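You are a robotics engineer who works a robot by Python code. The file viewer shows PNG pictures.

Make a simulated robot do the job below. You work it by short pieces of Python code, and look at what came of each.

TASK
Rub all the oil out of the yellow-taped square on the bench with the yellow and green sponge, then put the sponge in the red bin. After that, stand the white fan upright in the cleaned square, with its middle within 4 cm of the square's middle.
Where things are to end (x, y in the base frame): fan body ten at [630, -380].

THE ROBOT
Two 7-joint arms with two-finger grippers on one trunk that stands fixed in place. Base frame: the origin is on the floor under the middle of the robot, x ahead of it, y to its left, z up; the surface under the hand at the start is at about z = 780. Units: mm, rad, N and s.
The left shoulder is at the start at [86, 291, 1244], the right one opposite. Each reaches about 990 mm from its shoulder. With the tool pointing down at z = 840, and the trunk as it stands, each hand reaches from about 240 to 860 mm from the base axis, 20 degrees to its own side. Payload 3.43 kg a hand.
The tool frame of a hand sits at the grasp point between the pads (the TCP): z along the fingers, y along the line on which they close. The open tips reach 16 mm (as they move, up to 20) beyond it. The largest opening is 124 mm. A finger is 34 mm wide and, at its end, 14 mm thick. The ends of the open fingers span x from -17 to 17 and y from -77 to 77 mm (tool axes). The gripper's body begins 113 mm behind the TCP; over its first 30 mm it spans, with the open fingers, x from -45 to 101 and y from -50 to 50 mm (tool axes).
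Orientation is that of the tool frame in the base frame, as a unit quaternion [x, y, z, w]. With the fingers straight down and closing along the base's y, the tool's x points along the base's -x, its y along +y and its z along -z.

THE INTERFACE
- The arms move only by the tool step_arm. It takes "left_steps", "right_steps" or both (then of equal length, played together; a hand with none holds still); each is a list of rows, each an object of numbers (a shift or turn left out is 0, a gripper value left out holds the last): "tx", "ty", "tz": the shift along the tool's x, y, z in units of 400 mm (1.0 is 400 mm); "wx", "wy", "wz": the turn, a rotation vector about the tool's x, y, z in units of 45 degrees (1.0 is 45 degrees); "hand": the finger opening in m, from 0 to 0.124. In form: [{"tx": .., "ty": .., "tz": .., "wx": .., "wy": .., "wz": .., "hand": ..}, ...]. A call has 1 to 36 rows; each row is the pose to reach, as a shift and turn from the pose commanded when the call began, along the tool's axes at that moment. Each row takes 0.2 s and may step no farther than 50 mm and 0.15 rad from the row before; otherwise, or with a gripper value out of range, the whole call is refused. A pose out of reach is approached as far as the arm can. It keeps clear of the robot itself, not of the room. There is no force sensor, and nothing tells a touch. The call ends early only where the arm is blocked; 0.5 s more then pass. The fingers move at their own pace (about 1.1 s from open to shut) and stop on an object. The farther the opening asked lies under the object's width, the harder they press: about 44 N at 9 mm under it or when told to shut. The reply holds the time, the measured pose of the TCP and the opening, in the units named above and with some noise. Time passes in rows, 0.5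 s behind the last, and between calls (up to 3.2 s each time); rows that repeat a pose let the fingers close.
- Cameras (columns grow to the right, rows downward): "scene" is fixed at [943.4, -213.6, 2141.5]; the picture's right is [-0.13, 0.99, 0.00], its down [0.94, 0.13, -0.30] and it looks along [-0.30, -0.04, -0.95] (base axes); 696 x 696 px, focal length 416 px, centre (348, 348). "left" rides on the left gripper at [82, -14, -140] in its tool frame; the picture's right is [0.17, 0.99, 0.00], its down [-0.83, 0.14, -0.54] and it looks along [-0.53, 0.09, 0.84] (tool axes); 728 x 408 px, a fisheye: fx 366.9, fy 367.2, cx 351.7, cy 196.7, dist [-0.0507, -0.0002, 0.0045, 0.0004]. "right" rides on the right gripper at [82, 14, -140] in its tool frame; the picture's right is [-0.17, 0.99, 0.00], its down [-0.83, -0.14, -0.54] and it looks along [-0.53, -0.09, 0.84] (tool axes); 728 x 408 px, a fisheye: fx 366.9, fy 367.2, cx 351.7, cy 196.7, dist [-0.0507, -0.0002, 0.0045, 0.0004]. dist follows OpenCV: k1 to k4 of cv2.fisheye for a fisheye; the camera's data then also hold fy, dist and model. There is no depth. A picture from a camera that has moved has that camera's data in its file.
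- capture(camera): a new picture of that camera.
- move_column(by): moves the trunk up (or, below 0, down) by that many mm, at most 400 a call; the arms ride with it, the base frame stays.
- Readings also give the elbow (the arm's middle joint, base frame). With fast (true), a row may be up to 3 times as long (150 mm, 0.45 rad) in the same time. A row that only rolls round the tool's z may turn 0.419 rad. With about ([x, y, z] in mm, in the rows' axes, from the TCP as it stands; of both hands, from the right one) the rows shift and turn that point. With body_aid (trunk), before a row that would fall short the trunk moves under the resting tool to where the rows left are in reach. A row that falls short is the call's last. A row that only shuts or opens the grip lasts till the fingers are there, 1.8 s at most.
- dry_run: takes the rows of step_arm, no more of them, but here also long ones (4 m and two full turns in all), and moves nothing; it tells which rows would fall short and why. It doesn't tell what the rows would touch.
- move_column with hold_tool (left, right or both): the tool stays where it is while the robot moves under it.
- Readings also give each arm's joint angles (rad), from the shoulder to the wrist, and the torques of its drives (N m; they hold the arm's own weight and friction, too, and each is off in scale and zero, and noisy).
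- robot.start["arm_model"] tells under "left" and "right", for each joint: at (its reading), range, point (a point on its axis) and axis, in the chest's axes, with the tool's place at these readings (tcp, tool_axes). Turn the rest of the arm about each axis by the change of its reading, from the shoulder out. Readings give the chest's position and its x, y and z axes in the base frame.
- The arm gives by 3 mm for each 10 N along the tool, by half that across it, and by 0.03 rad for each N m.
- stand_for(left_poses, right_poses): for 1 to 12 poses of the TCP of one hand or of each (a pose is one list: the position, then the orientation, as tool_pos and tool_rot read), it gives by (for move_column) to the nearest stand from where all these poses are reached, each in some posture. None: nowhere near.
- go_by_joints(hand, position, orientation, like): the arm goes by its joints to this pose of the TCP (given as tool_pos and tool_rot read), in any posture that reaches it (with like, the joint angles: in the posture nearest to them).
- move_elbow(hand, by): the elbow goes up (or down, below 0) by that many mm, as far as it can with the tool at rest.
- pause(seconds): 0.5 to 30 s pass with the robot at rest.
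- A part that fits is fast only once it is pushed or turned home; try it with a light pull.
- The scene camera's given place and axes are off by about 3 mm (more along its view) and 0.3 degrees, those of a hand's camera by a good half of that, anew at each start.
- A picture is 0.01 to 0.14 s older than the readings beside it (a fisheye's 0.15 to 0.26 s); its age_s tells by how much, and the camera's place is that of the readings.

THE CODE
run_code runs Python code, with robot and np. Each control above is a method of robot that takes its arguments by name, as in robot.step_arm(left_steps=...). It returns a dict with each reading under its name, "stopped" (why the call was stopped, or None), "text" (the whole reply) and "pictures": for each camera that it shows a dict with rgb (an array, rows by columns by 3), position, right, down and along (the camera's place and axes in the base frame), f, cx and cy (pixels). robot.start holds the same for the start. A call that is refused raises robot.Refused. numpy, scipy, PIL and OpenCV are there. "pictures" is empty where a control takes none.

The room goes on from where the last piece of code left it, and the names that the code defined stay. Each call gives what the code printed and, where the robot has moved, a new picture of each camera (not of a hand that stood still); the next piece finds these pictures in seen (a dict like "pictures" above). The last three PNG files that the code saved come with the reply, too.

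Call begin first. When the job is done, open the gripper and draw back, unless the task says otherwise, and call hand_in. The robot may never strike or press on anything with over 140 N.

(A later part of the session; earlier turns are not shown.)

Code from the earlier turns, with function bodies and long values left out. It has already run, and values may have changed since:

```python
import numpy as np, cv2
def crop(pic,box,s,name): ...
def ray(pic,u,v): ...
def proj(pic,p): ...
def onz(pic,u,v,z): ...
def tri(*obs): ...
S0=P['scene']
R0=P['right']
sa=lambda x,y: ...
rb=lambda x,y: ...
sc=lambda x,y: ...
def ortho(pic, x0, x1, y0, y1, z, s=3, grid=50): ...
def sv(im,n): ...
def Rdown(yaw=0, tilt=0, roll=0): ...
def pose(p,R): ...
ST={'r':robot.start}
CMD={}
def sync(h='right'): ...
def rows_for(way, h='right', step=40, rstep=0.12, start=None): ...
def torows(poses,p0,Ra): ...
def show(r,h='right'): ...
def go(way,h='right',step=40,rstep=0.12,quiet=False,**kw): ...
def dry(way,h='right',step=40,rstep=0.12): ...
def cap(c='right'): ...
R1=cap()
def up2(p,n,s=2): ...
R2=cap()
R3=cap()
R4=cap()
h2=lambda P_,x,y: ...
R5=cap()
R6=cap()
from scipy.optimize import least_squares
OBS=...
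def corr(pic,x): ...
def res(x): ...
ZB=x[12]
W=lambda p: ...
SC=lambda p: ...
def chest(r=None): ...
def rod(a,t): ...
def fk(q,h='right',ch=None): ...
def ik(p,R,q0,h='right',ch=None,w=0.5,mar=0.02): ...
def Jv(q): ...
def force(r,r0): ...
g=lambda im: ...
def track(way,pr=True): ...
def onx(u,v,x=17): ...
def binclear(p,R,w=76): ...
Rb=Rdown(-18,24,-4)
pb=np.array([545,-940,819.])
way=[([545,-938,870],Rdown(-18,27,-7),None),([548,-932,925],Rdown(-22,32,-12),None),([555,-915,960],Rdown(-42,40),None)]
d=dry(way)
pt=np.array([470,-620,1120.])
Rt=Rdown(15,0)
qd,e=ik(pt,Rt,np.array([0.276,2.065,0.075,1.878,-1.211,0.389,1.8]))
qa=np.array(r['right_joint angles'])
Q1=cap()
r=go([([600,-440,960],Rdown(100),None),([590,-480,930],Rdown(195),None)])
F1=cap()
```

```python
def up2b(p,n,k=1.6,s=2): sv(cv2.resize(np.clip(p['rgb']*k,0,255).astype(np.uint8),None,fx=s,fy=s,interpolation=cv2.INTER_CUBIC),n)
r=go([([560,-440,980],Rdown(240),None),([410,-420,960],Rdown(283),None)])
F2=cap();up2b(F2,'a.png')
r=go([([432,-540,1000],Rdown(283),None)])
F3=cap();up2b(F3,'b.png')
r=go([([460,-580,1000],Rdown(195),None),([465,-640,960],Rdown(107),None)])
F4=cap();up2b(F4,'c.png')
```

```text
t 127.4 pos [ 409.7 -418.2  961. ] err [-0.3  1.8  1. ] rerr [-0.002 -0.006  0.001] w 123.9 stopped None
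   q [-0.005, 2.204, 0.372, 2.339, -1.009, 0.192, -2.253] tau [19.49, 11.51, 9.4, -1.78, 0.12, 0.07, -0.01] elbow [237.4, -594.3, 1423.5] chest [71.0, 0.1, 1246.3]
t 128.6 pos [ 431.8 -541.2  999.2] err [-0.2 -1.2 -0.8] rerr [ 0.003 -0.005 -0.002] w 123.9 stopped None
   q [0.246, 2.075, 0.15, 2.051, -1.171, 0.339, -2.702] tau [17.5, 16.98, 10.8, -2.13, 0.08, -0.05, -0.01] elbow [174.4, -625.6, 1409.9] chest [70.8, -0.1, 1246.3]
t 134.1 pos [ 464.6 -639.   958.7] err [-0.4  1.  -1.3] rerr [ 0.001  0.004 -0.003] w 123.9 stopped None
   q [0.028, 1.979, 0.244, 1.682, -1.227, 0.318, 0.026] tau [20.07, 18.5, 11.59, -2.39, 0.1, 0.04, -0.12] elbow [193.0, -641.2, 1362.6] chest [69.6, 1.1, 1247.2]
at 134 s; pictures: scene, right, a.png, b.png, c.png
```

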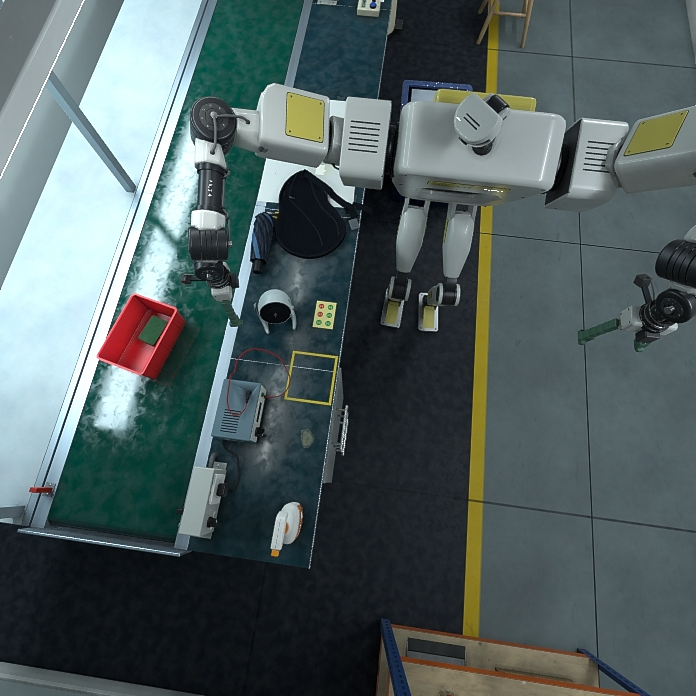

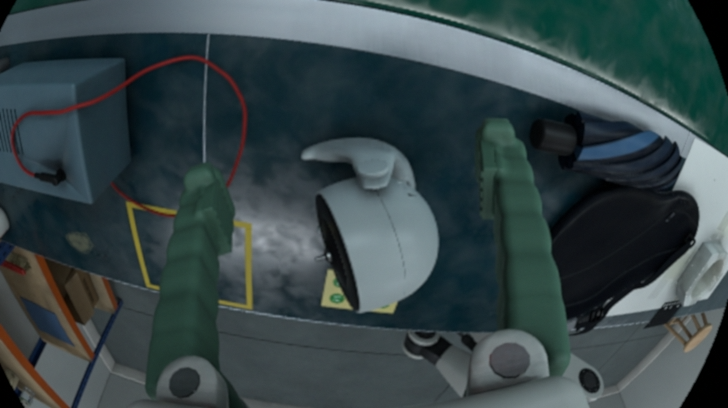

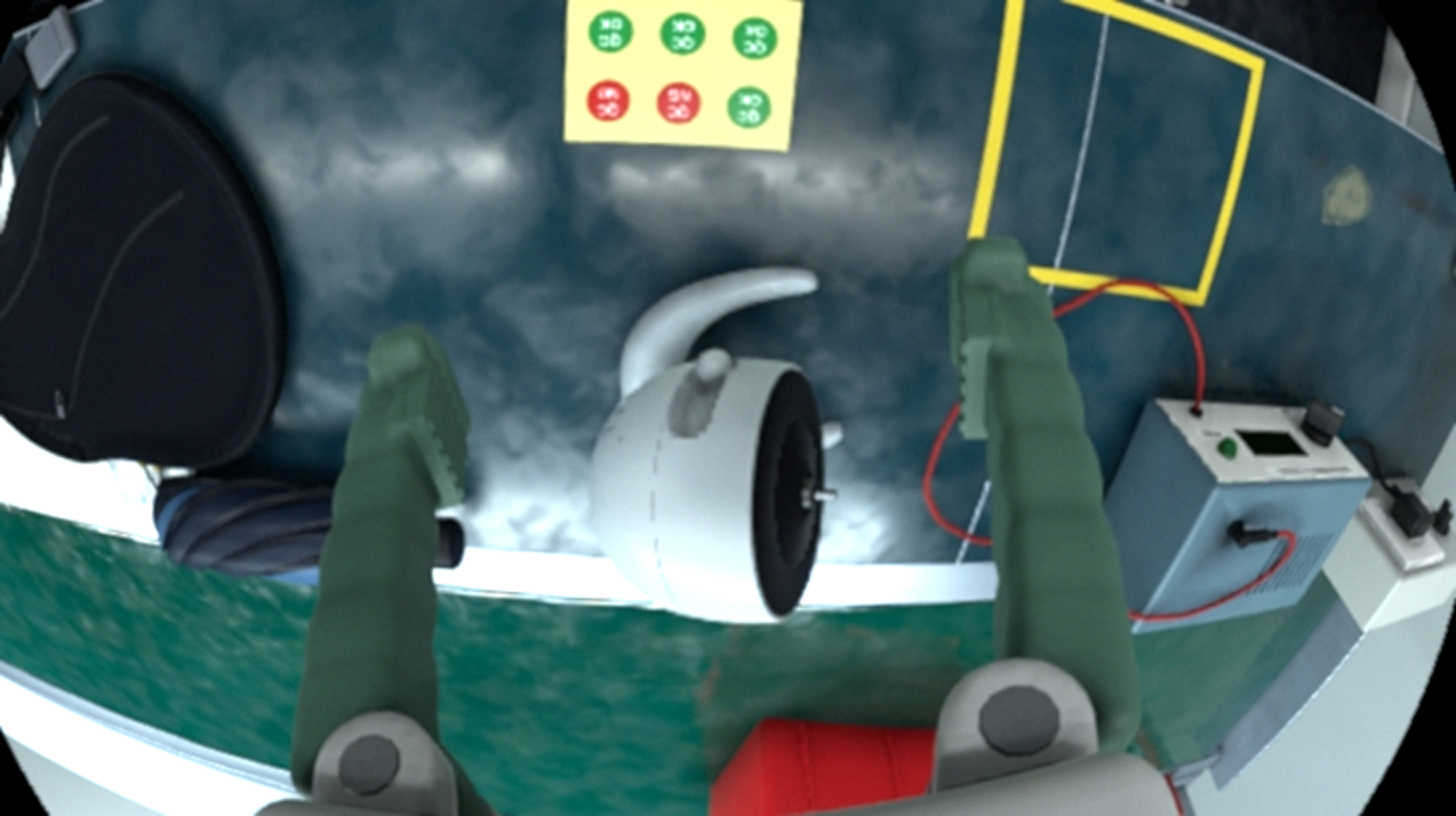

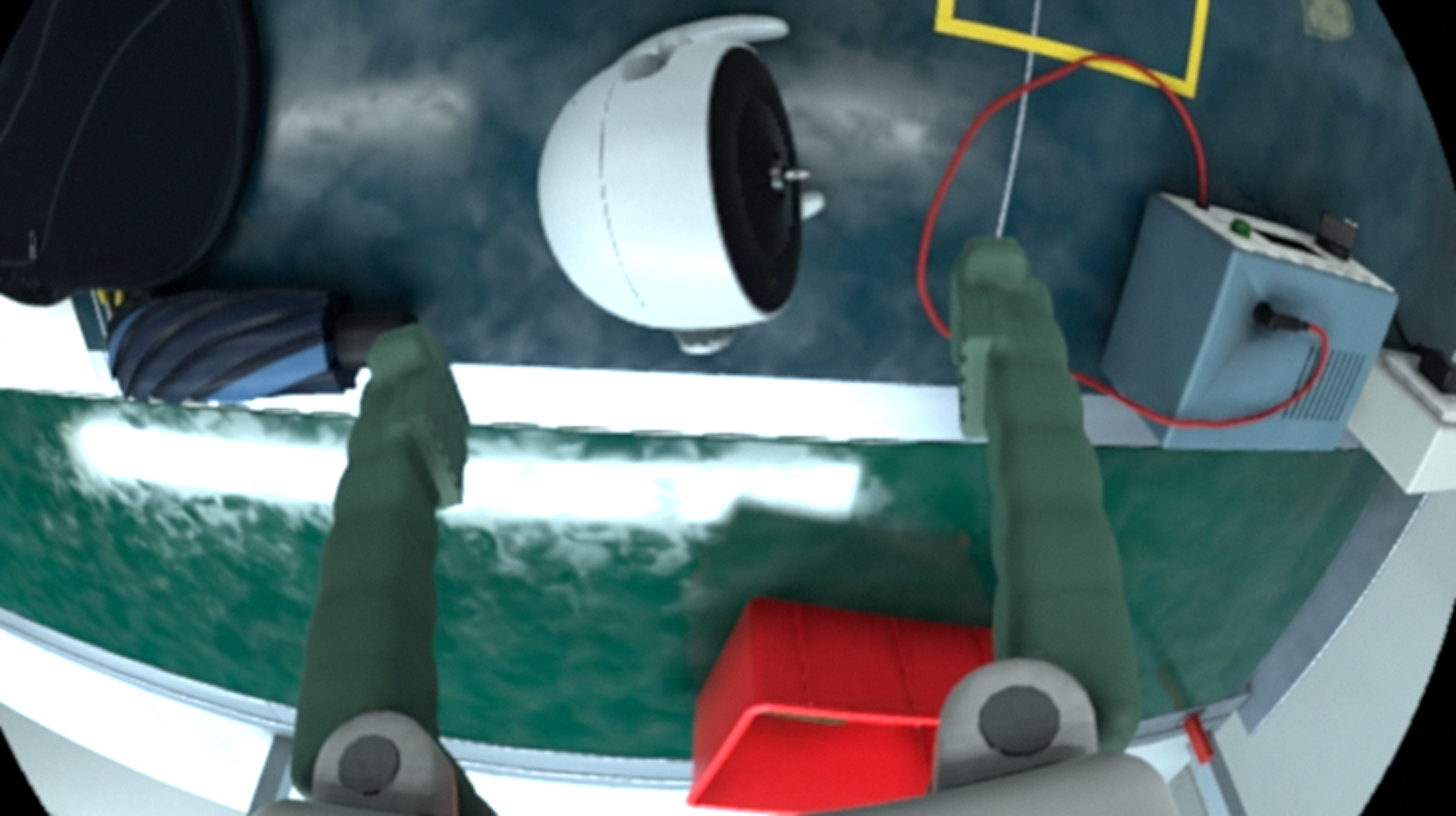

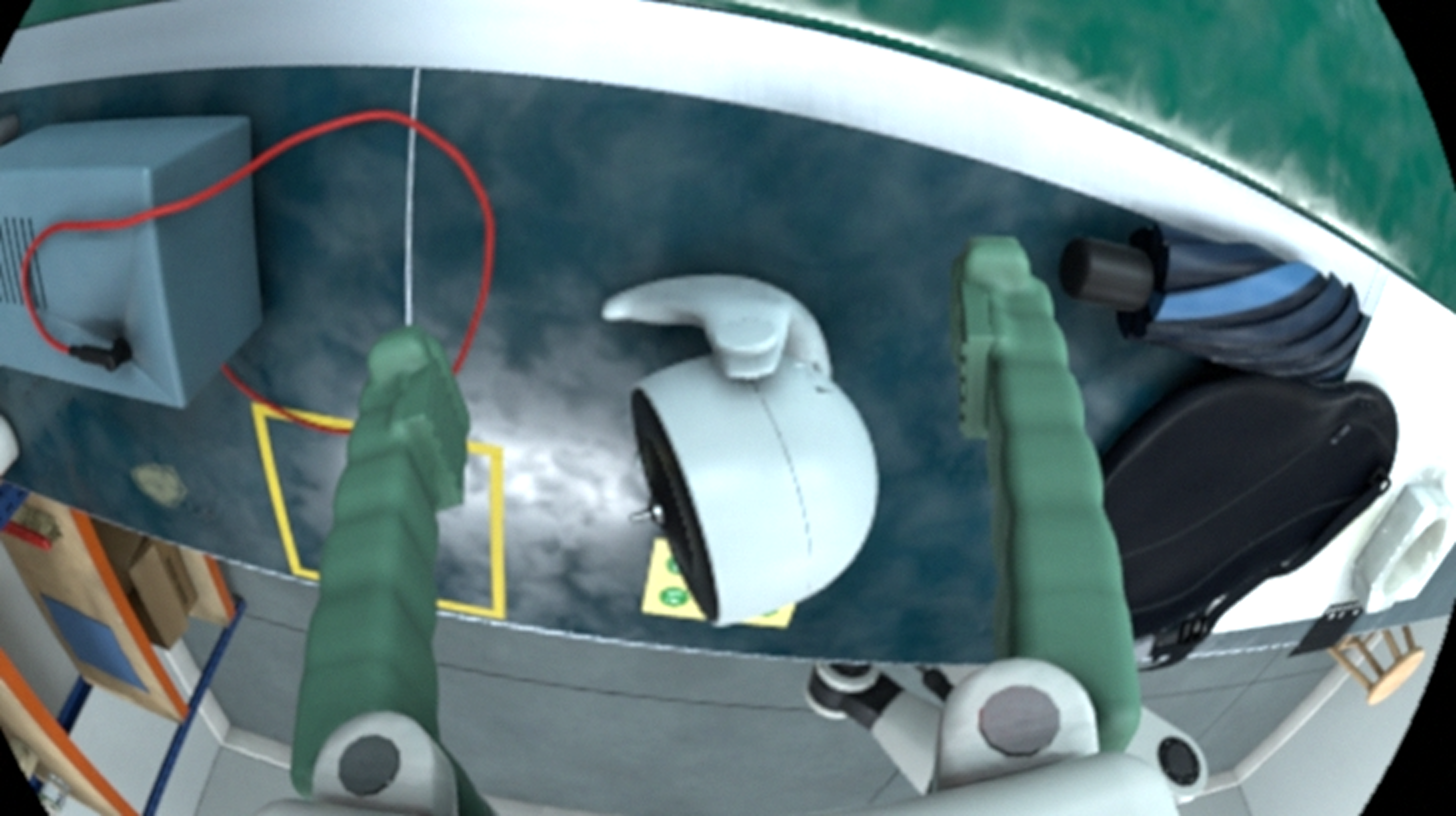

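```python
w2=lambda P_,x,y:(W(P_),x/2-.25,y/2-.25)
tip=tri(w2(R2,773,324),w2(R3,628,367),w2(F2,835,496),w2(F3,809,176),w2(F4,632,519));print('shaft tip',tip)
print('shaft base',tri(w2(R2,781,336),w2(R3,649,357),w2(F2,810,497),w2(F3,779,178),w2(F4,655,512)))
print('switch',tri(w2(F2,714,361),w2(R4,824,317),rb(352,57)))
print('foot-',tri(w2(R2,822,187),w2(R3,596,210),w2(F1,864,386),w2(F2,840,433),w2(F3,822,200),w2(F4,604,314)))
print('foot+',tri(w2(R2,675,255),w2(F1,680,428),w2(F2,816,283),w2(F3,788,28)))
print('arm top',tri(w2(R3,703,209),w2(F4,748,379),w2(F3,703,334)))
# rim (outer edge of the black face)
RIM={id(F1):(F1,[(684,610),(700,553),(745,505),(812,490),(880,512),(920,555),(929,610),(905,672),(860,708),(800,721),(740,705),(700,665)]),
id(R2):(R2,[(690,375),(712,315),(760,275),(825,260),(875,280),(895,325),(880,375),(830,425),(770,446),(712,425)]),
id(F2):(F2,[(792,370),(765,410),(753,490),(758,570),(782,617),(810,570),(823,490),(818,415)]),
id(F3):(F3,[(738,46),(713,85),(710,160),(728,250),(770,313),(797,270),(801,200),(783,110)]),
id(F4):(F4,[(639,390),(670,450),(700,530),(718,600),(712,622),(672,560),(642,470)])}
def axv(h,e): return np.array([np.cos(e)*np.cos(h),np.cos(e)*np.sin(h),np.sin(e)])
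def rr(x):
    c=x[:3];a=axv(x[3],x[4]);u=np.cross([0,0,1],a);u/=np.linalg.norm(u);v=np.cross(a,u)
    th=np.linspace(0,2*np.pi,720);C=c+x[5]*(np.outer(np.cos(th),u)+np.outer(np.sin(th),v));o=[]
    for pic,pts in RIM.values():
        uv=proj(W(pic),C)
        for p in pts:o.append(np.linalg.norm(uv-(np.array(p)/2-.25),axis=1).min())
    return np.array(o)
s=least_squares(rr,[450,-524,870,0.3,0.4,50],x_scale=[1,1,1,.02,.02,1],diff_step=None);print(s.x.round(3),np.degrees(s.x[3:5]),np.sqrt((s.fun**2).mean()))
FC=s.x[:3];FA=axv(*s.x[3:5]);FU=np.cross([0,0,1],FA);FU/=np.linalg.norm(FU);FV=np.cross(FA,FU)
def plane_view(pic,o,e1,e2,r1,r2,s=5):
    A,B=np.meshgrid(np.arange(*r1,1/s),np.arange(*r2,1/s));uv=proj(pic,o+A.reshape(-1,1)*e1+B.reshape(-1,1)*e2).reshape(*A.shape,2).astype(np.float32)
    im=np.ascontiguousarray(np.clip(cv2.remap(pic['rgb'],uv[...,0],uv[...,1],cv2.INTER_CUBIC)*1.4,0,255).astype(np.uint8))
    for a in range(int(np.ceil(r1[0]/10)*10),r1[1],10):
        for b in range(int(np.ceil(r2[0]/10)*10),r2[1],10): cv2.drawMarker(im,(int((a-r1[0])*s),int((b-r2[0])*s)),(255,0,255) if a and b else (255,255,0),cv2.MARKER_CROSS,5,1)
        if a%20==0:cv2.putText(im,str(a),(int((a-r1[0])*s)-10,14),0,0.4,(255,255,0),1)
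    for b in range(int(np.ceil(r2[0]/20)*20),r2[1],20):cv2.putText(im,str(b),(2,int((b-r2[0])*s)+4),0,0.4,(255,255,0),1)
    return im
ims=[]
for pic in (F3,R4,F2,F4):
    pc=W(pic);d=pc['position']-FC;d-=FA*(d@FA);d/=np.linalg.norm(d);e2=np.cross(d,FA)
    print(np.linalg.norm(pc['position']-FC).round(),'view dir (u,v)',(d@FU).round(2),(d@FV).round(2),'axial',((pc['position']-FC)@FA).round())
    ims.append(plane_view(pc,FC,FA,e2,(-105,35),(-80,80),4.5))
sv(np.vstack([np.hstack(ims[:2]),np.hstack(ims[2:])]),'a.png')
for n,p in (('tip',tip[0]),):print(n,[(p-FC)@e for e in (FA,FU,FV)])
```

```text
shaft tip (array([ 472.2, -521.3,  881.2]), [3.6, 3.2, 1.4, 4.5, 3.7])
shaft base (array([ 462.8, -524.1,  877.9]), [4.5, 3.0, 1.6, 4.9, 4.2])
switch (array([ 416.1, -478.6,  857. ]), [4.4, 3.9, 7.7])
foot- (array([ 497.8, -562. ,  780.1]), [3.4, 3.8, 5.5, 2.0, 3.7, 3.4])
foot+ (array([ 471.2, -476.1,  778.2]), [5.2, 5.3, 1.8, 1.0])
arm top (array([ 437.2, -592.9,  882. ]), [1.2, 2.8, 1.7])
[ 4.57352e+02 -5.29290e+02  8.75048e+02  3.04000e-01  3.36000e-01
  5.09720e+01] [17.39008391 19.27757458] 4.5970996024403386
277.0 view dir (u,v) 0.3 0.95 axial 81.0
341.0 view dir (u,v) 0.13 0.99 axial -78.0
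305.0 view dir (u,v) 0.69 0.72 axial 84.0
298.0 view dir (u,v) -0.64 0.77 axial 33.0
tip [np.float64(17.65985072401159), np.float64(3.186782752242881), np.float64(0.3408058552083016)]
at 134 s; pictures: a.png
```

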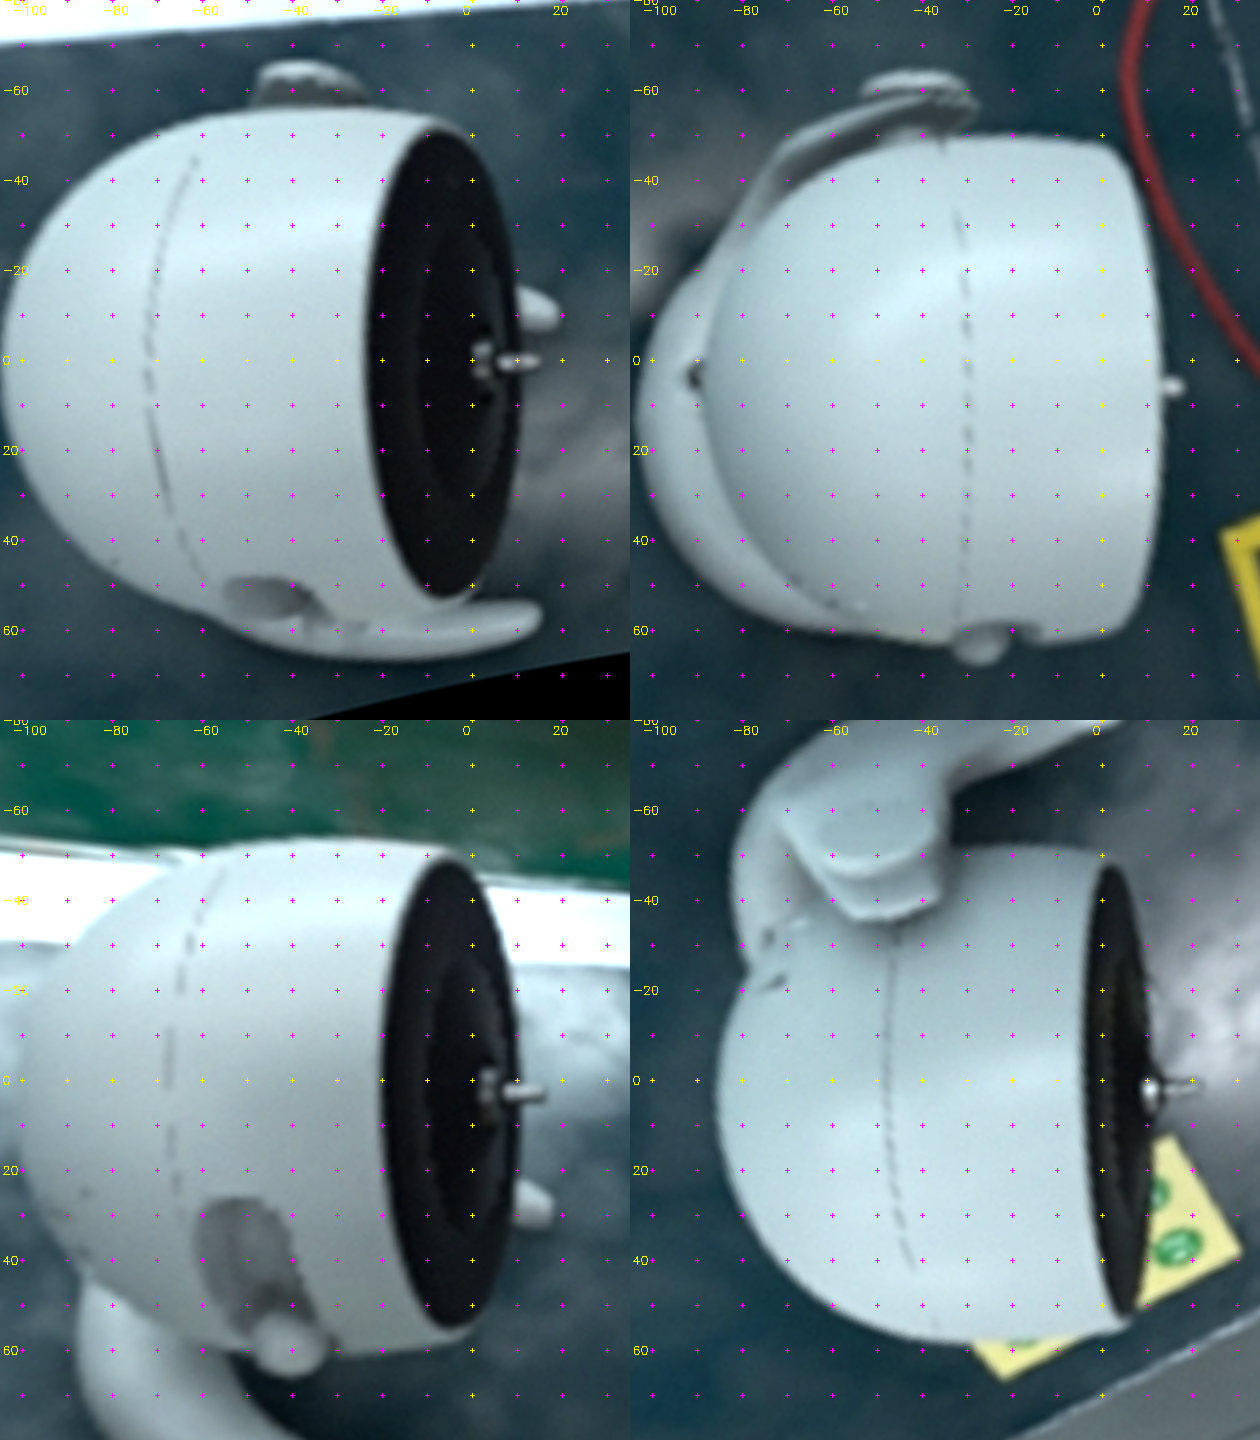

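```python
O2={k:list(v) for k,v in OBS.items()}
O2['sq1']+=[h2(F1,660,284),h2(F3,934,31),h2(F4,504,447)]
O2['sq2']+=[h2(F1,338,286),h2(F4,505,619)]
O2['sq3']+=[h2(F2,1266,60),h2(F4,291,575)]
O2['sq4']+=[h2(F2,1204,306),h2(F3,1194,98),h2(F4,252,403)]
O2['c1']+=[h2(F1,558,452),h2(F2,789,151)]
O2['c3']+=[h2(F1,575,586),h2(F2,564,141)]
O3={'tip':[h2(R2,773,324),h2(R3,628,367),h2(F2,835,496),h2(F3,809,176),h2(F4,632,519)],
'base':[h2(R2,781,336),h2(R3,649,357),h2(F2,810,497),h2(F3,779,178),h2(F4,655,512)],
'foot-':[h2(R2,822,187),h2(R3,596,210),h2(F1,864,386),h2(F2,840,433),h2(F3,822,200),h2(F4,604,314)],
'foot+':[h2(R2,675,255),h2(F1,680,428),h2(F2,816,283),h2(F3,788,28)]}
for n,o in list(O2.items())+list(O3.items()):
    print(n,tri(*o),tri(*[((SC(p) if p is S0 else W(p)),u,v) for p,u,v in o])[1])
pics=[R0,R1,R2,R3,R4,R5,R6,F1,F2,F3,F4]; pid={id(p):i for i,p in enumerate(pics)}
n2=list(O2);n3=list(O3);k2=13+2*len(n2);k3=k2+3*len(n3)
def res(x):
    cw=x[:6];cs=x[6:12];z=x[12];pts=[[a,b,z] for a,b in x[13:k2].reshape(-1,2)]+list(x[k2:k3].reshape(-1,3));pp=x[k3:].reshape(-1,6)
    out=[cw[:3]/1.8,cw[3:]/0.003,cs[:3]/3.5,cs[3:]/0.005,(pp[:,:3]/0.7).ravel(),(pp[:,3:]/0.002).ravel()]
    Q={id(p):corr(p,cw+pp[i]) for i,p in enumerate(pics)};Q[id(S0)]=corr(S0,cs)
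    for n,p in zip(n2+n3,pts):
        for pic,u,v in (O2.get(n) or O3[n]): out.append((proj(Q[id(pic)],p)-[u,v])/(0.6 if n in O2 else 1.0))
    return np.concatenate(out)
x0=np.concatenate([np.zeros(12),[772],np.concatenate([tri(*O2[n])[0][:2] for n in n2]),np.concatenate([tri(*O3[n])[0] for n in n3]),np.zeros(6*len(pics))])
s=least_squares(res,x0,x_scale='jac');xb=s.x
print(s.cost,len(s.fun),xb[:12].round(4),'z',xb[12]);print(xb[13:k2].reshape(-1,2).round(1),xb[k2:k3].reshape(-1,3).round(1));print(xb[k3:].reshape(-1,6).round(4))
```

```text
sq1 (array([ 546.5, -463.9,  775.4]), [3.8, 2.0, 0.8, 3.6, 1.5, 6.4, 5.4, 7.3, 8.3]) [2.8, 2.3, 1.1, 3.3, 1.6, 3.5, 5.3, 4.6, 7.8]
sq2 (array([ 546.1, -309. ,  780.5]), [2.5, 2.7, 8.1, 3.4, 1.0, 6.2, 12.9, 16.2]) [3.8, 2.7, 5.6, 3.2, 2.3, 3.5, 12.0, 15.9]
sq3 (array([ 723. , -307.4,  770.6]), [5.5, 1.8, 1.4, 2.4, 6.8, 2.7, 15.3]) [5.7, 3.2, 1.4, 2.9, 5.5, 1.0, 16.6]
sq4 (array([ 720.1, -465.2,  772. ]), [2.4, 0.1, 4.1, 1.6, 5.4, 6.1, 2.1, 4.9, 8.9]) [3.4, 1.4, 1.0, 2.6, 4.4, 4.0, 0.6, 3.6, 9.9]
c1 (array([ 450.1, -410.7,  777.3]), [5.3, 1.2, 1.0, 5.0, 3.5, 5.6, 9.4, 1.8]) [5.3, 1.2, 1.9, 2.8, 2.4, 3.5, 10.1, 1.0]
c2 (array([ 450.1, -335.6,  771.1]), [2.6, 1.0, 3.9, 4.0, 0.6]) [3.5, 1.5, 2.2, 0.9, 1.2]
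c3 (array([ 349.8, -411.8,  777.6]), [6.5, 1.4, 1.1, 3.6, 6.0, 14.8, 3.0]) [6.4, 1.1, 3.8, 1.9, 4.0, 15.1, 2.6]
c4 (array([ 349. , -336.2,  772.4]), [2.6, 0.8, 3.0, 4.1, 0.9]) [3.7, 1.9, 1.3, 2.7, 0.6]
tip (array([ 471.7, -521. ,  882.6]), [5.2, 2.0, 3.1, 6.9, 5.3]) [3.6, 3.2, 1.4, 4.5, 3.7]
base (array([ 462.5, -523.8,  879.3]), [5.9, 1.6, 3.3, 7.4, 5.7]) [4.5, 3.0, 1.6, 4.9, 4.2]
foot- (array([ 497.3, -560.9,  781.8]), [4.8, 2.6, 4.8, 3.8, 6.6, 4.7]) [3.4, 3.8, 5.5, 2.0, 3.7, 3.4]
foot+ (array([ 469.5, -475.9,  778.7]), [7.1, 4.0, 1.2, 3.1]) [5.2, 5.3, 1.8, 1.0]
364.1979535183709 234 [ 1.0277e+00 -3.4676e+00 -2.4674e+00 -4.0000e-03  1.9000e-03  2.5000e-03
 -4.6530e-01  2.3300e-02 -2.1284e+00  8.0000e-04 -2.3000e-03  0.0000e+00] z 773.6269740002556
[[ 546.  -463.2]
 [ 545.  -306.2]
 [ 719.2 -306.7]
 [ 718.5 -464.4]
 [ 450.4 -410.9]
 [ 450.3 -338.7]
 [ 348.5 -411.9]
 [ 348.1 -339.6]] [[ 470.5 -520.9  880.8]
 [ 461.  -523.8  877.5]
 [ 496.8 -560.6  777.4]
 [ 471.  -474.   776.4]]
[[-1.2580e-01  5.3010e-01  7.7600e-02 -2.9000e-03 -8.0000e-04  6.0000e-04]
 [ 4.8480e-01 -4.1420e-01 -1.5850e-01  1.7000e-03  1.4000e-03  2.4000e-03]
 [ 1.0224e+00  2.1042e+00 -5.7740e-01 -5.3000e-03  2.7000e-03 -2.2000e-03]
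 [-3.4430e-01 -1.3440e-01 -4.7910e-01  1.4000e-03 -1.8000e-03 -2.5000e-03]
 [-1.0561e+00 -2.3420e-01  3.2160e-01 -1.0000e-04 -2.9000e-03 -2.6000e-03]
 [-4.5380e-01  6.2550e-01 -5.9580e-01 -2.0000e-03 -1.2000e-03  6.0000e-04]
 [-6.5500e-02 -4.3880e-01 -3.1090e-01  1.2000e-03 -7.0000e-04  1.0000e-03]
 [-1.8570e+00 -2.3123e+00 -5.3480e-01  4.4000e-03 -1.0800e-02  1.9200e-02]
 [ 1.0510e-01  5.6560e-01  1.1883e+00 -1.5000e-03 -1.0000e-04  2.0000e-04]
 [ 6.2230e-01 -1.5209e+00 -3.9090e-01  3.9000e-03  1.0000e-03 -1.0000e-04]
 [ 1.8233e+00  7.0490e-01  1.0869e+00 -2.6000e-03  1.4100e-02 -1.5400e-02]]
at 134 s; pictures: none, as the robot has not moved
```

```python
def caps(c='right'):
    r=robot.pause(seconds=0.7);ST['r']=r
    return cap(c)
G1=caps();up2b(G1,'a.png')
r=go([([490,-560,1010],Rdown(150),None),([540,-500,985],Rdown(197),None)]);G2=caps();up2b(G2,'b.png')
r=go([([430,-480,1000],Rdown(280),None)]);G3=caps();up2b(G3,'c.png')
print('pad inner edges at w=124')
for u,v in[(952,262),(951,330),(957,370),(963,437),(987,437),(990,340)]:print((u,v),onx(u/2,v/2))
for u,v in[(440,345),(470,420),(463,503),(440,510),(405,422),(430,425)]:print((u,v),onx(u/2,v/2),onx(u/2,v/2,-17))
```

```text
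t 138.2 pos [ 539.5 -499.3  984.9] err [-0.5  0.7 -0.1] rerr [-0.002  0.002  0.002] w 123.9 stopped None
   q [-0.14, 2.339, 0.353, 1.791, -0.974, 0.45, -1.107] tau [28.63, 10.59, 9.17, -2.7, 0.13, -0.19, 0.0] elbow [284.4, -558.7, 1429.5] chest [70.0, -0.2, 1245.8]
t 141.9 pos [ 428.9 -479.6 1000.2] err [-1.1  0.4  0.2] rerr [ 0.    -0.003 -0.   ] w 123.9 stopped None
   q [0.199, 2.279, 0.108, 2.19, -0.922, 0.353, -2.409] tau [19.08, 13.85, 8.89, -2.78, -0.04, 0.05, -0.04] elbow [202.3, -582.2, 1464.7] chest [68.6, 0.2, 1247.1]
pad inner edges at w=124
(952, 262) [17.  61.   3.3]
(951, 330) [ 17.   51.6 -26.2]
(957, 370) [ 17.   48.6 -39.7]
(963, 437) [ 17.   44.2 -57.7]
(987, 437) [ 17.   47.8 -58.7]
(990, 340) [ 17.   57.6 -31.6]
(440, 345) [ 17.  -57.3   1.7] [-17.  -94.7  73.9]
(470, 420) [ 17.  -39.1 -33. ] [-17.  -67.3  21.6]
(463, 503) [ 17.  -33.7 -57.4] [-17.  -59.1 -15.1]
(440, 510) [ 17.  -37.6 -58.6] [-17.  -65.  -16.9]
(405, 422) [ 17.  -54.7 -30.2] [-17.  -90.8  25.9]
(430, 425) [ 17.  -48.  -32.7] [-17.  -80.7  22.1]
at 143 s; pictures: scene, right, a.png, b.png, c.png
```

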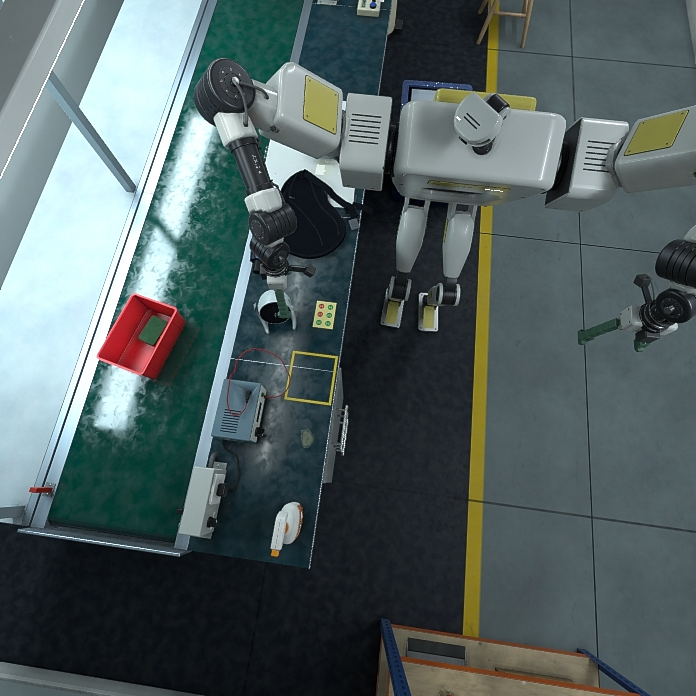

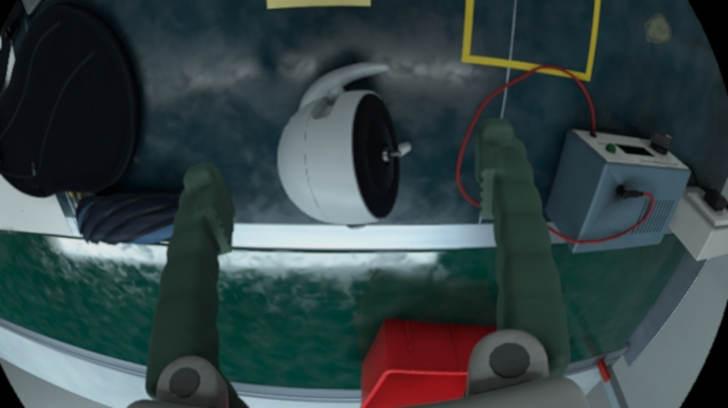

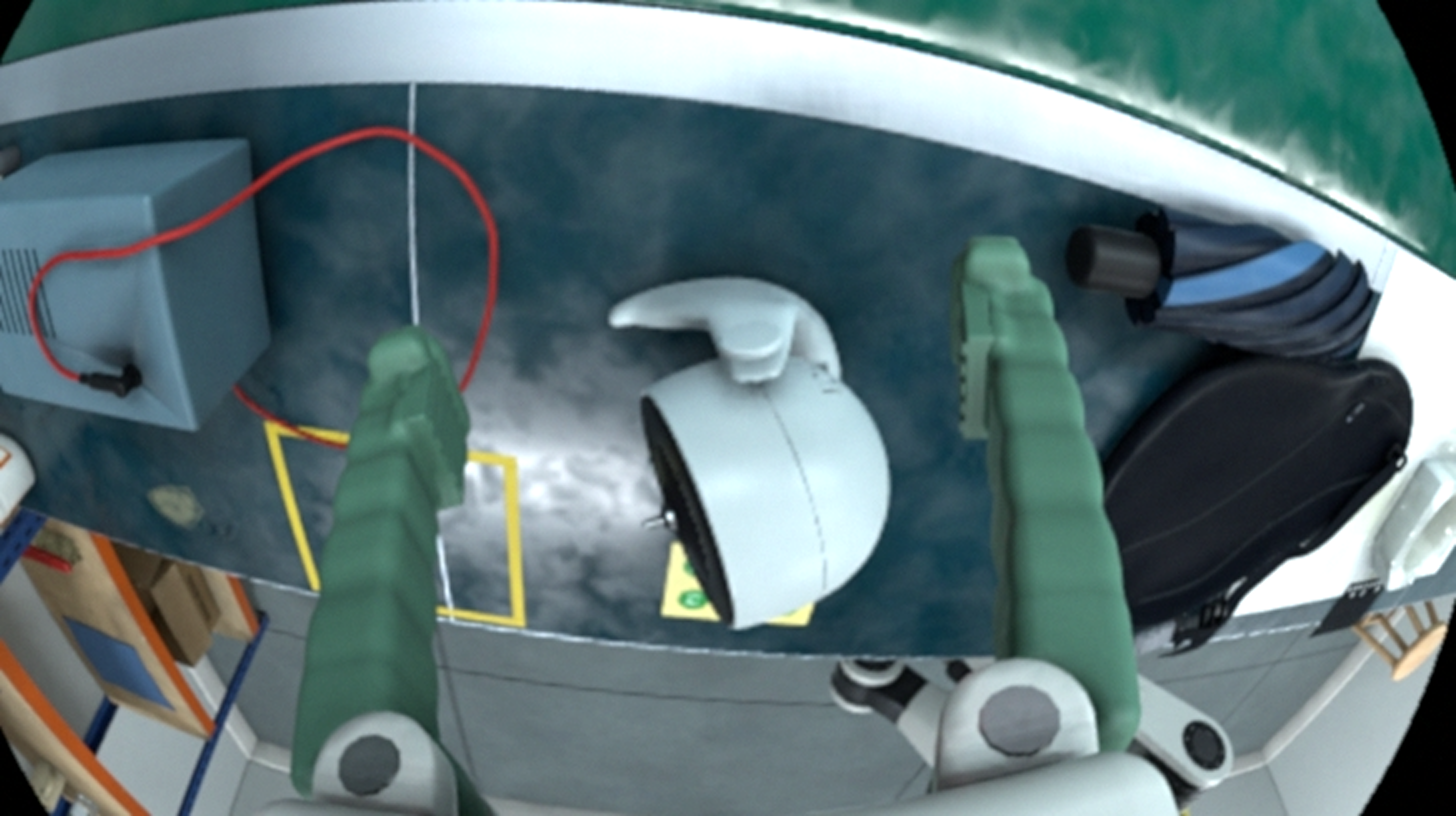

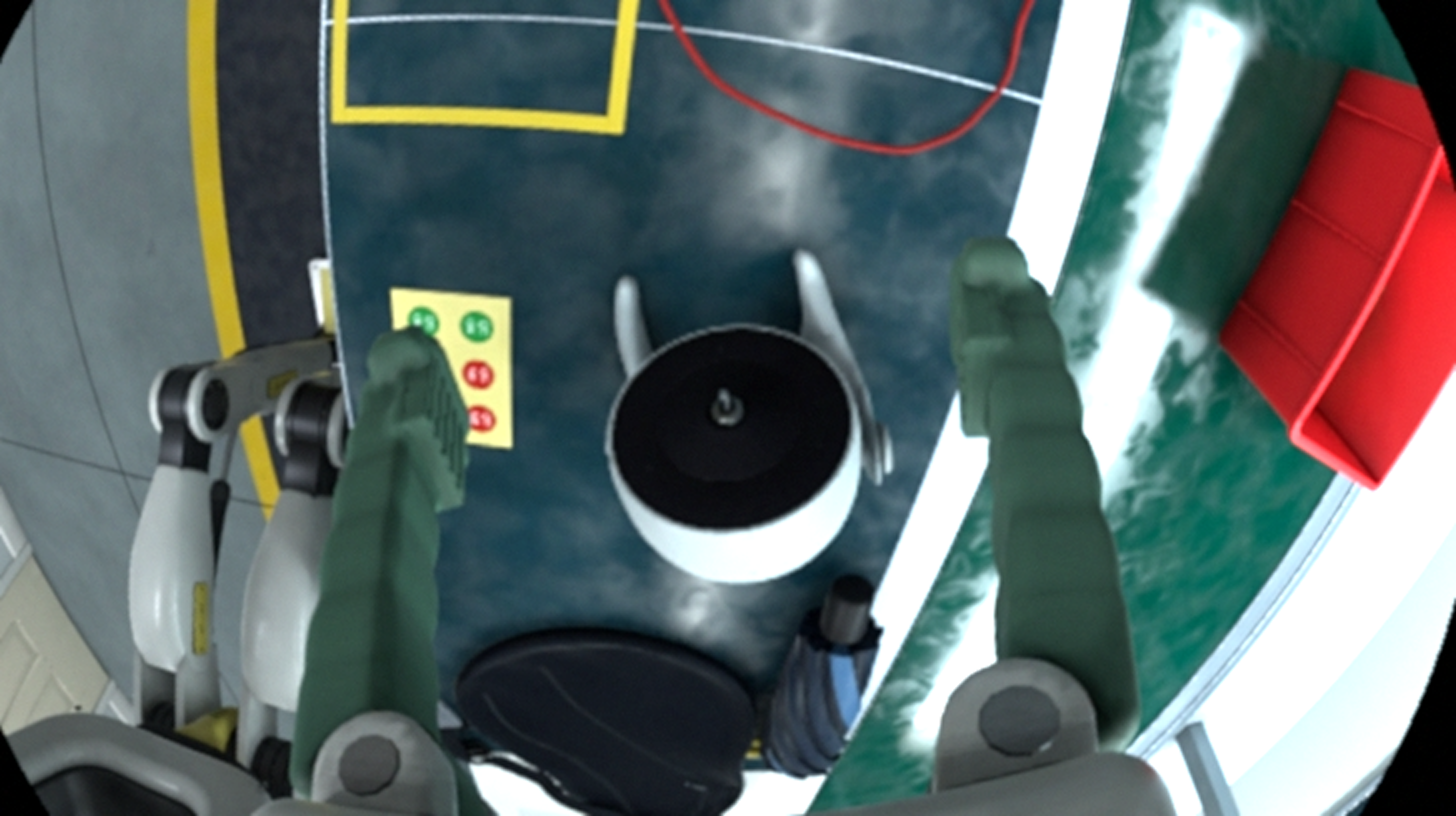

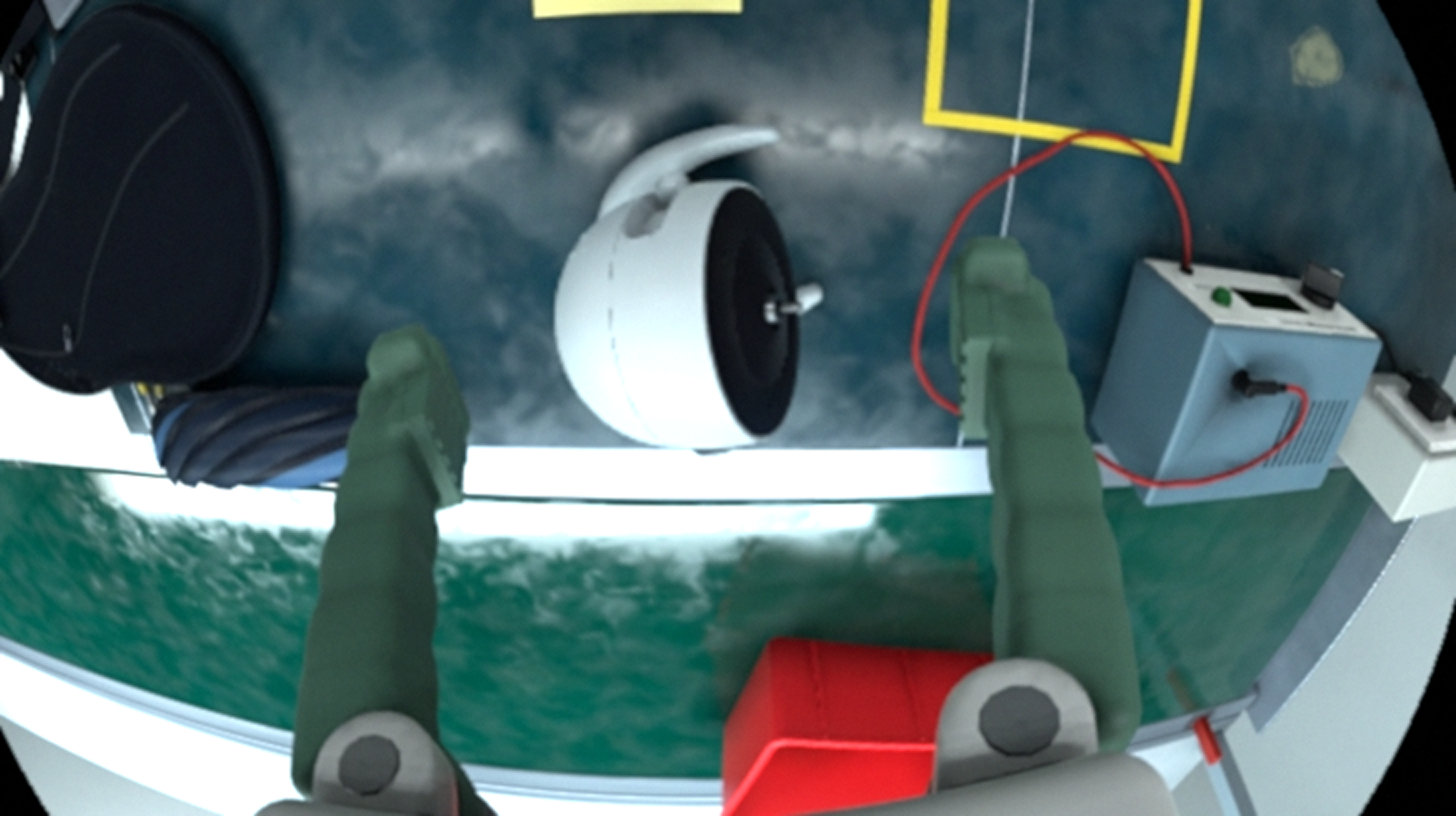

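```python
for w,a,b in((124,(463,503),(470,420)),(105,(492,497),(503,412)),(78,(530,490),(553,403))):print(w,onx(a[0]/2,a[1]/2,-12),onx(b[0]/2,b[1]/2,-12))
O2={k:[o for o in v if o[0] is S0 or o[0] is R0 or o[0] is R5 or o[0] is R6 or o[0] is R2] for k,v in OBS.items()}
O2['sq1']+=[h2(G1,517,457),h2(G2,625,135),h2(G3,922,124)]
O2['sq2']+=[h2(G1,526,627),h2(G2,332,124)]
O2['sq4']+=[h2(G1,264,421),h2(G3,1182,163)]
O2['c1']+=[h2(G2,512,297),h2(G3,743,13)]
O2['c2']+=[h2(G2,390,288),h2(G1,660,616)]
O2['c3']+=[h2(G2,513,448),h2(G3,533,18)]
O2['c4']+=[h2(G1,808,625)]
O3={'tip':[h2(R2,773,324),h2(G1,645,525),h2(G2,723,394),h2(G3,799,309)],
'base':[h2(R2,781,336),h2(G1,668,518),h2(G2,727,411),h2(G3,772,311)],
'foot-':[h2(R2,822,187),h2(G1,611,319),h2(G2,802,253),h2(G3,820,292)],
'foot+':[h2(R2,675,255),h2(G2,627,278),h2(G3,777,134)]}
pics=[R0,R2,R5,R6,G1,G2,G3]; pid={id(p):i for i,p in enumerate(pics)}
n2=list(O2);n3=list(O3);k2=13+2*len(n2);k3=k2+3*len(n3)
x0=np.concatenate([np.zeros(12),[772],np.concatenate([tri(*O2[n])[0][:2] for n in n2]),np.concatenate([tri(*O3[n])[0] for n in n3]),np.zeros(6*len(pics))])
s=least_squares(res,x0,x_scale='jac');xb=s.x
print(s.cost,len(s.fun),xb[:12].round(4),'z',xb[12]);print(xb[13:k2].reshape(-1,2).round(1).tolist(),xb[k2:k3].reshape(-1,3).round(1).tolist());print(xb[k3:].reshape(-1,6).round(4).tolist())
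CW=xb[:6].copy();CS=xb[6:12].copy();ZB=xb[12];PP={id(p):xb[k3:].reshape(-1,6)[i].copy() for i,p in enumerate(pics)}
W=lambda p:corr(p,CW+PP.get(id(p),0))
RIM={id(R2):RIM[id(R2)],
id(G1):(G1,[(645,397),(675,450),(708,530),(732,600),(730,626),(690,565),(650,465)]),
id(G2):(G2,[(613,435),(628,385),(675,343),(738,327),(800,340),(840,378),(851,425),(832,478),(785,517),(725,529),(665,513),(627,478)]),
id(G3):(G3,[(738,187),(712,220),(707,290),(720,370),(760,436),(792,400),(799,330),(783,240)])}
s=least_squares(rr,[457,-527,875,0.3,0.35,50],x_scale=[1,1,1,.02,.02,1]);print(s.x.round(3),np.degrees(s.x[3:5]),np.sqrt((s.fun**2).mean()))
FC=s.x[:3];FA=axv(*s.x[3:5]);FU=np.cross([0,0,1],FA);FU/=np.linalg.norm(FU);FV=np.cross(FA,FU);FH,FE=np.degrees(s.x[3:5])
r=go([([470,-540,1020],Rdown(190),None),([440,-560,1020],Rdown(100),None),([420,-540,985],Rdown(FH,5),None)]);G4=caps()
ims=[]
for pic in (G3,G4,G2,G1):
    pc=W(pic);d=pc['position']-FC;d-=FA*(d@FA);d/=np.linalg.norm(d);e2=np.cross(d,FA)
    print(np.linalg.norm(pc['position']-FC).round(),'view dir (u,v)',(d@FU).round(2),(d@FV).round(2),'axial',((pc['position']-FC)@FA).round())
    ims.append(plane_view(pc,FC,FA,e2,(-105,35),(-80,80),4.5))
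sv(np.vstack([np.hstack(ims[:2]),np.hstack(ims[2:])]),'a.png')
```

```text
124 [-12.  -55.4 -21.3] [-12.  -63.2  13.6]
105 [-12.  -48.2 -20.3] [-12.  -53.7  15.1]
78 [-12.  -39.  -19.3] [-12.  -39.6  15.8]
36.16161648453855 164 [ 2.3712e+00 -2.3475e+00 -2.8397e+00 -3.2000e-03 -1.1000e-03  2.1000e-03
 -4.0600e-01 -9.7800e-02 -1.4623e+00  6.0000e-04 -1.6000e-03  1.5000e-03] z 775.0232669768143
[[545.9, -462.7], [546.0, -305.9], [718.1, -305.9], [718.4, -463.1], [451.3, -409.6], [451.3, -337.1], [349.2, -408.9], [348.7, -337.7]] [[470.5, -519.5, 880.3], [460.9, -522.2, 877.1], [496.3, -558.9, 780.0], [469.8, -471.8, 776.6]]
[[0.2926, 0.5644, 0.181, -0.0028, 0.0009, 0.0012], [0.374, 1.8085, -0.3835, -0.0054, 0.0002, -0.0004], [-0.3127, 0.5017, -0.4747, -0.0013, -0.0007, -0.0003], [0.1109, -0.9042, -0.3562, 0.0022, 0.0002, 0.0003], [-0.0658, -0.8617, 0.138, 0.003, -0.0001, -0.0001], [-0.528, -1.062, -0.049, 0.0029, -0.0012, 0.0005], [0.4876, -0.4017, 0.515, -0.0, 0.0002, -0.0003]]
[ 4.55621e+02 -5.24249e+02  8.74683e+02  3.03000e-01  3.53000e-01
  5.02690e+01] [17.35331289 20.22517111] 0.9293779956520005
t 151.8 pos [ 418.7 -539.   985.2] err [-1.3  1.   0.2] rerr [0.001 0.    0.   ] w 123.9 stopped None
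   q [0.415, 1.941, 0.047, 2.133, -1.21, 0.232, 1.922] tau [14.28, 17.74, 10.95, -2.16, 0.29, 0.03, -0.13] elbow [137.5, -647.7, 1369.3] chest [70.9, -0.1, 1244.5]
297.0 view dir (u,v) 0.48 0.88 axial 107.0
279.0 view dir (u,v) 0.05 1.0 axial -45.0
305.0 view dir (u,v) -0.11 0.99 axial 248.0
302.0 view dir (u,v) -0.66 0.75 axial 37.0
at 152 s; pictures: scene, right, a.png
```

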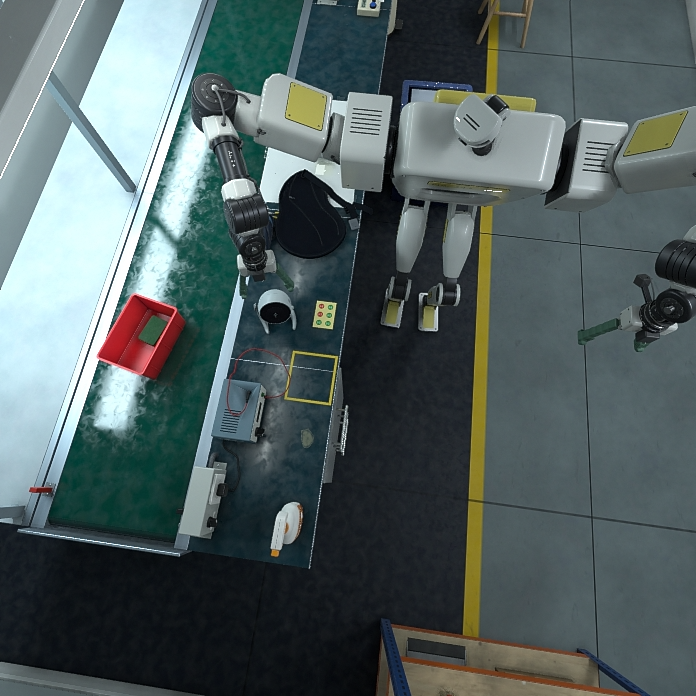

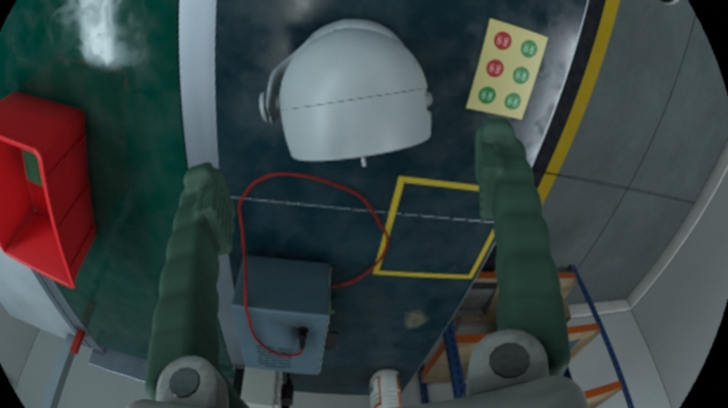

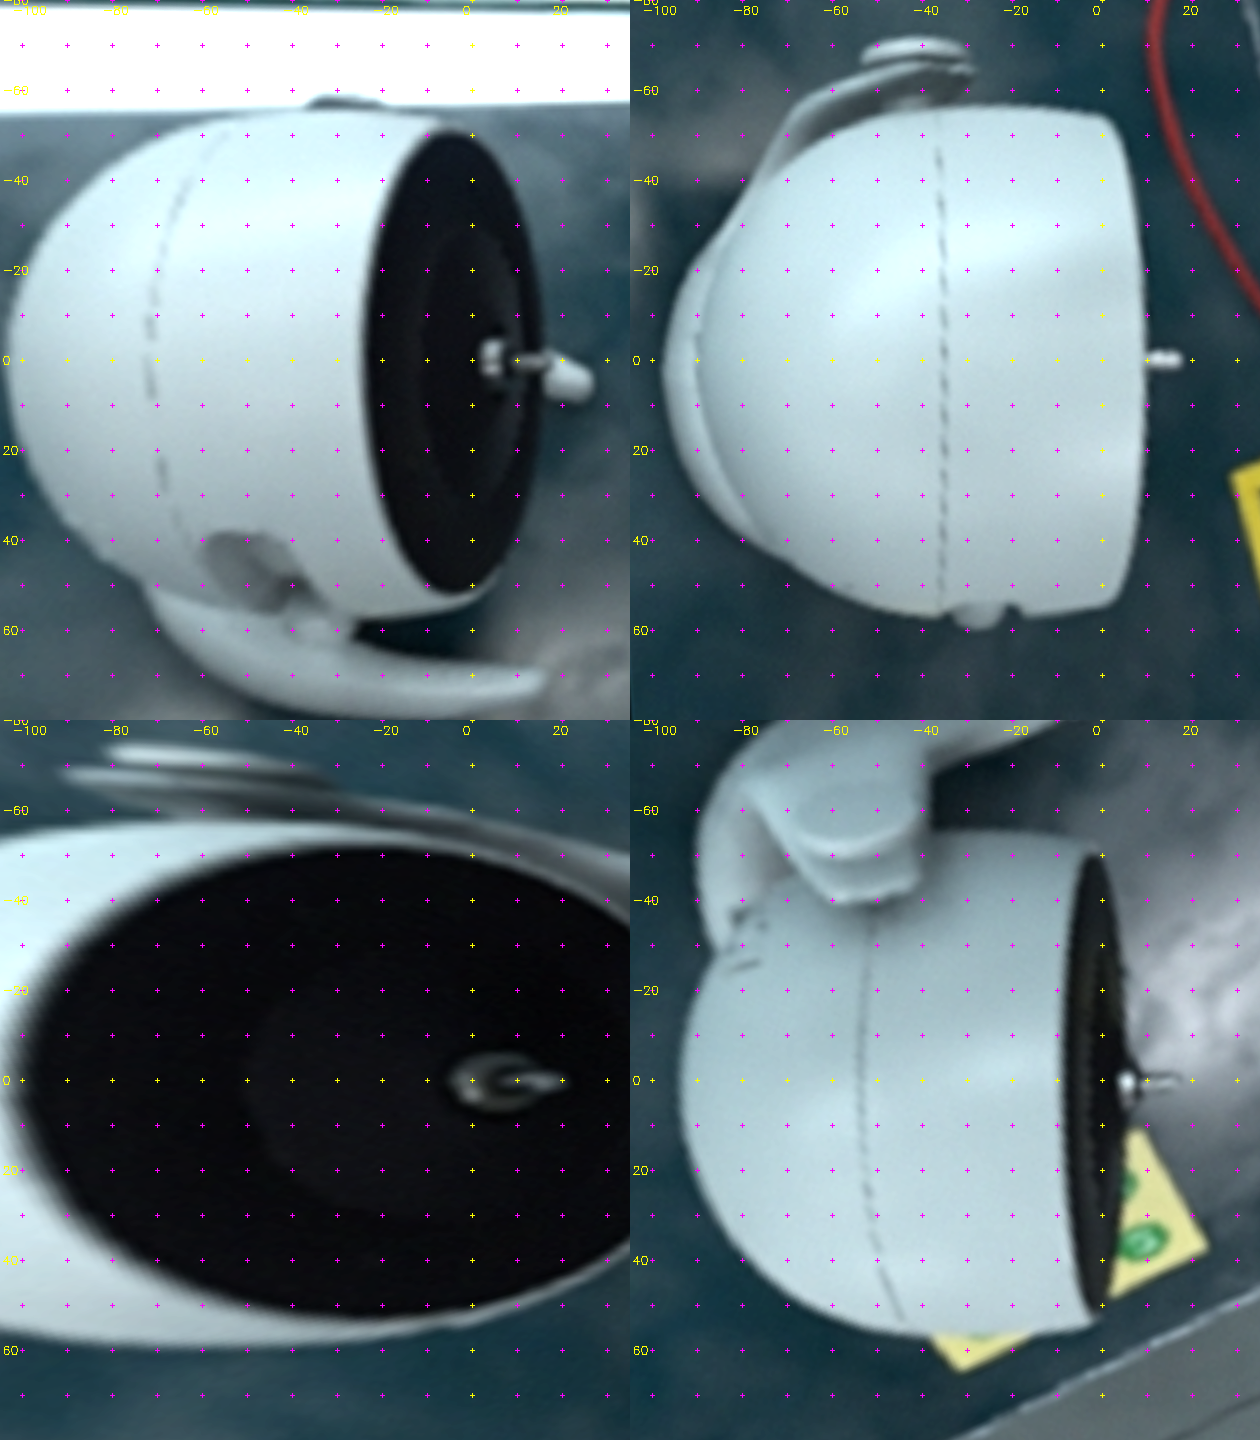

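```python
Rf=Rdown(FH,FE);pf=FC-6*FA+6*FV;print(pf)
D=np.array([202,156,0.])
dry([(pf+80*FV,Rf,None),(pf,Rf,None),(pf+[0,0,35],Rf,None),(pf+D+[0,0,35],Rf,None),(pf+D,Rf,None),(pf+D+90*FV,Rf,None)])
r=go([(pf+85*FV,Rf,124),(pf+45*FV,Rf,124)],step=20)
G5=caps()
def overlay(pic,name,extra=[],s=2,k=1.4):
    im=cv2.resize(np.clip(pic['rgb']*k,0,255).astype(np.uint8),None,fx=s,fy=s,interpolation=cv2.INTER_CUBIC)
    th=np.linspace(0,2*np.pi,90)
    for ax,rad in((0,52.5),(-20,55),(-41,55)):
        C=FC+ax*FA+rad*(np.outer(np.cos(th),FU)+np.outer(np.sin(th),FV))
        for u,v in proj(W(pic),C):cv2.circle(im,(int((u+.5)*s),int((v+.5)*s)),1,(255,0,0),-1)
    for p in extra:
        for u,v in np.atleast_2d(proj(W(pic),p)):cv2.circle(im,(int((u+.5)*s),int((v+.5)*s)),2,(255,255,0),-1)
    sv(im,name)
overlay(G5,'a.png',[pf+Rf.apply([[x,y,z] for x in(-17,17) for y in(-62,62) for z in (0,16)])])
```

```text
[ 448.26743122 -526.54648712  878.23915744]
every row is in reach
t 153.9 pos [ 432.1 -531.7  921.3] err [-1.3 -0.5  0.8] rerr [-0.001 -0.001  0.001] w 123.9 stopped None
   q [0.869, 1.831, -0.6, 2.211, -0.867, -0.037, 1.798] tau [11.36, 18.5, 11.36, -0.63, 0.85, -0.35, -0.02] elbow [84.1, -668.9, 1321.5] chest [70.5, -0.4, 1245.0]
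at 155 s; pictures: scene, right, a.png
```

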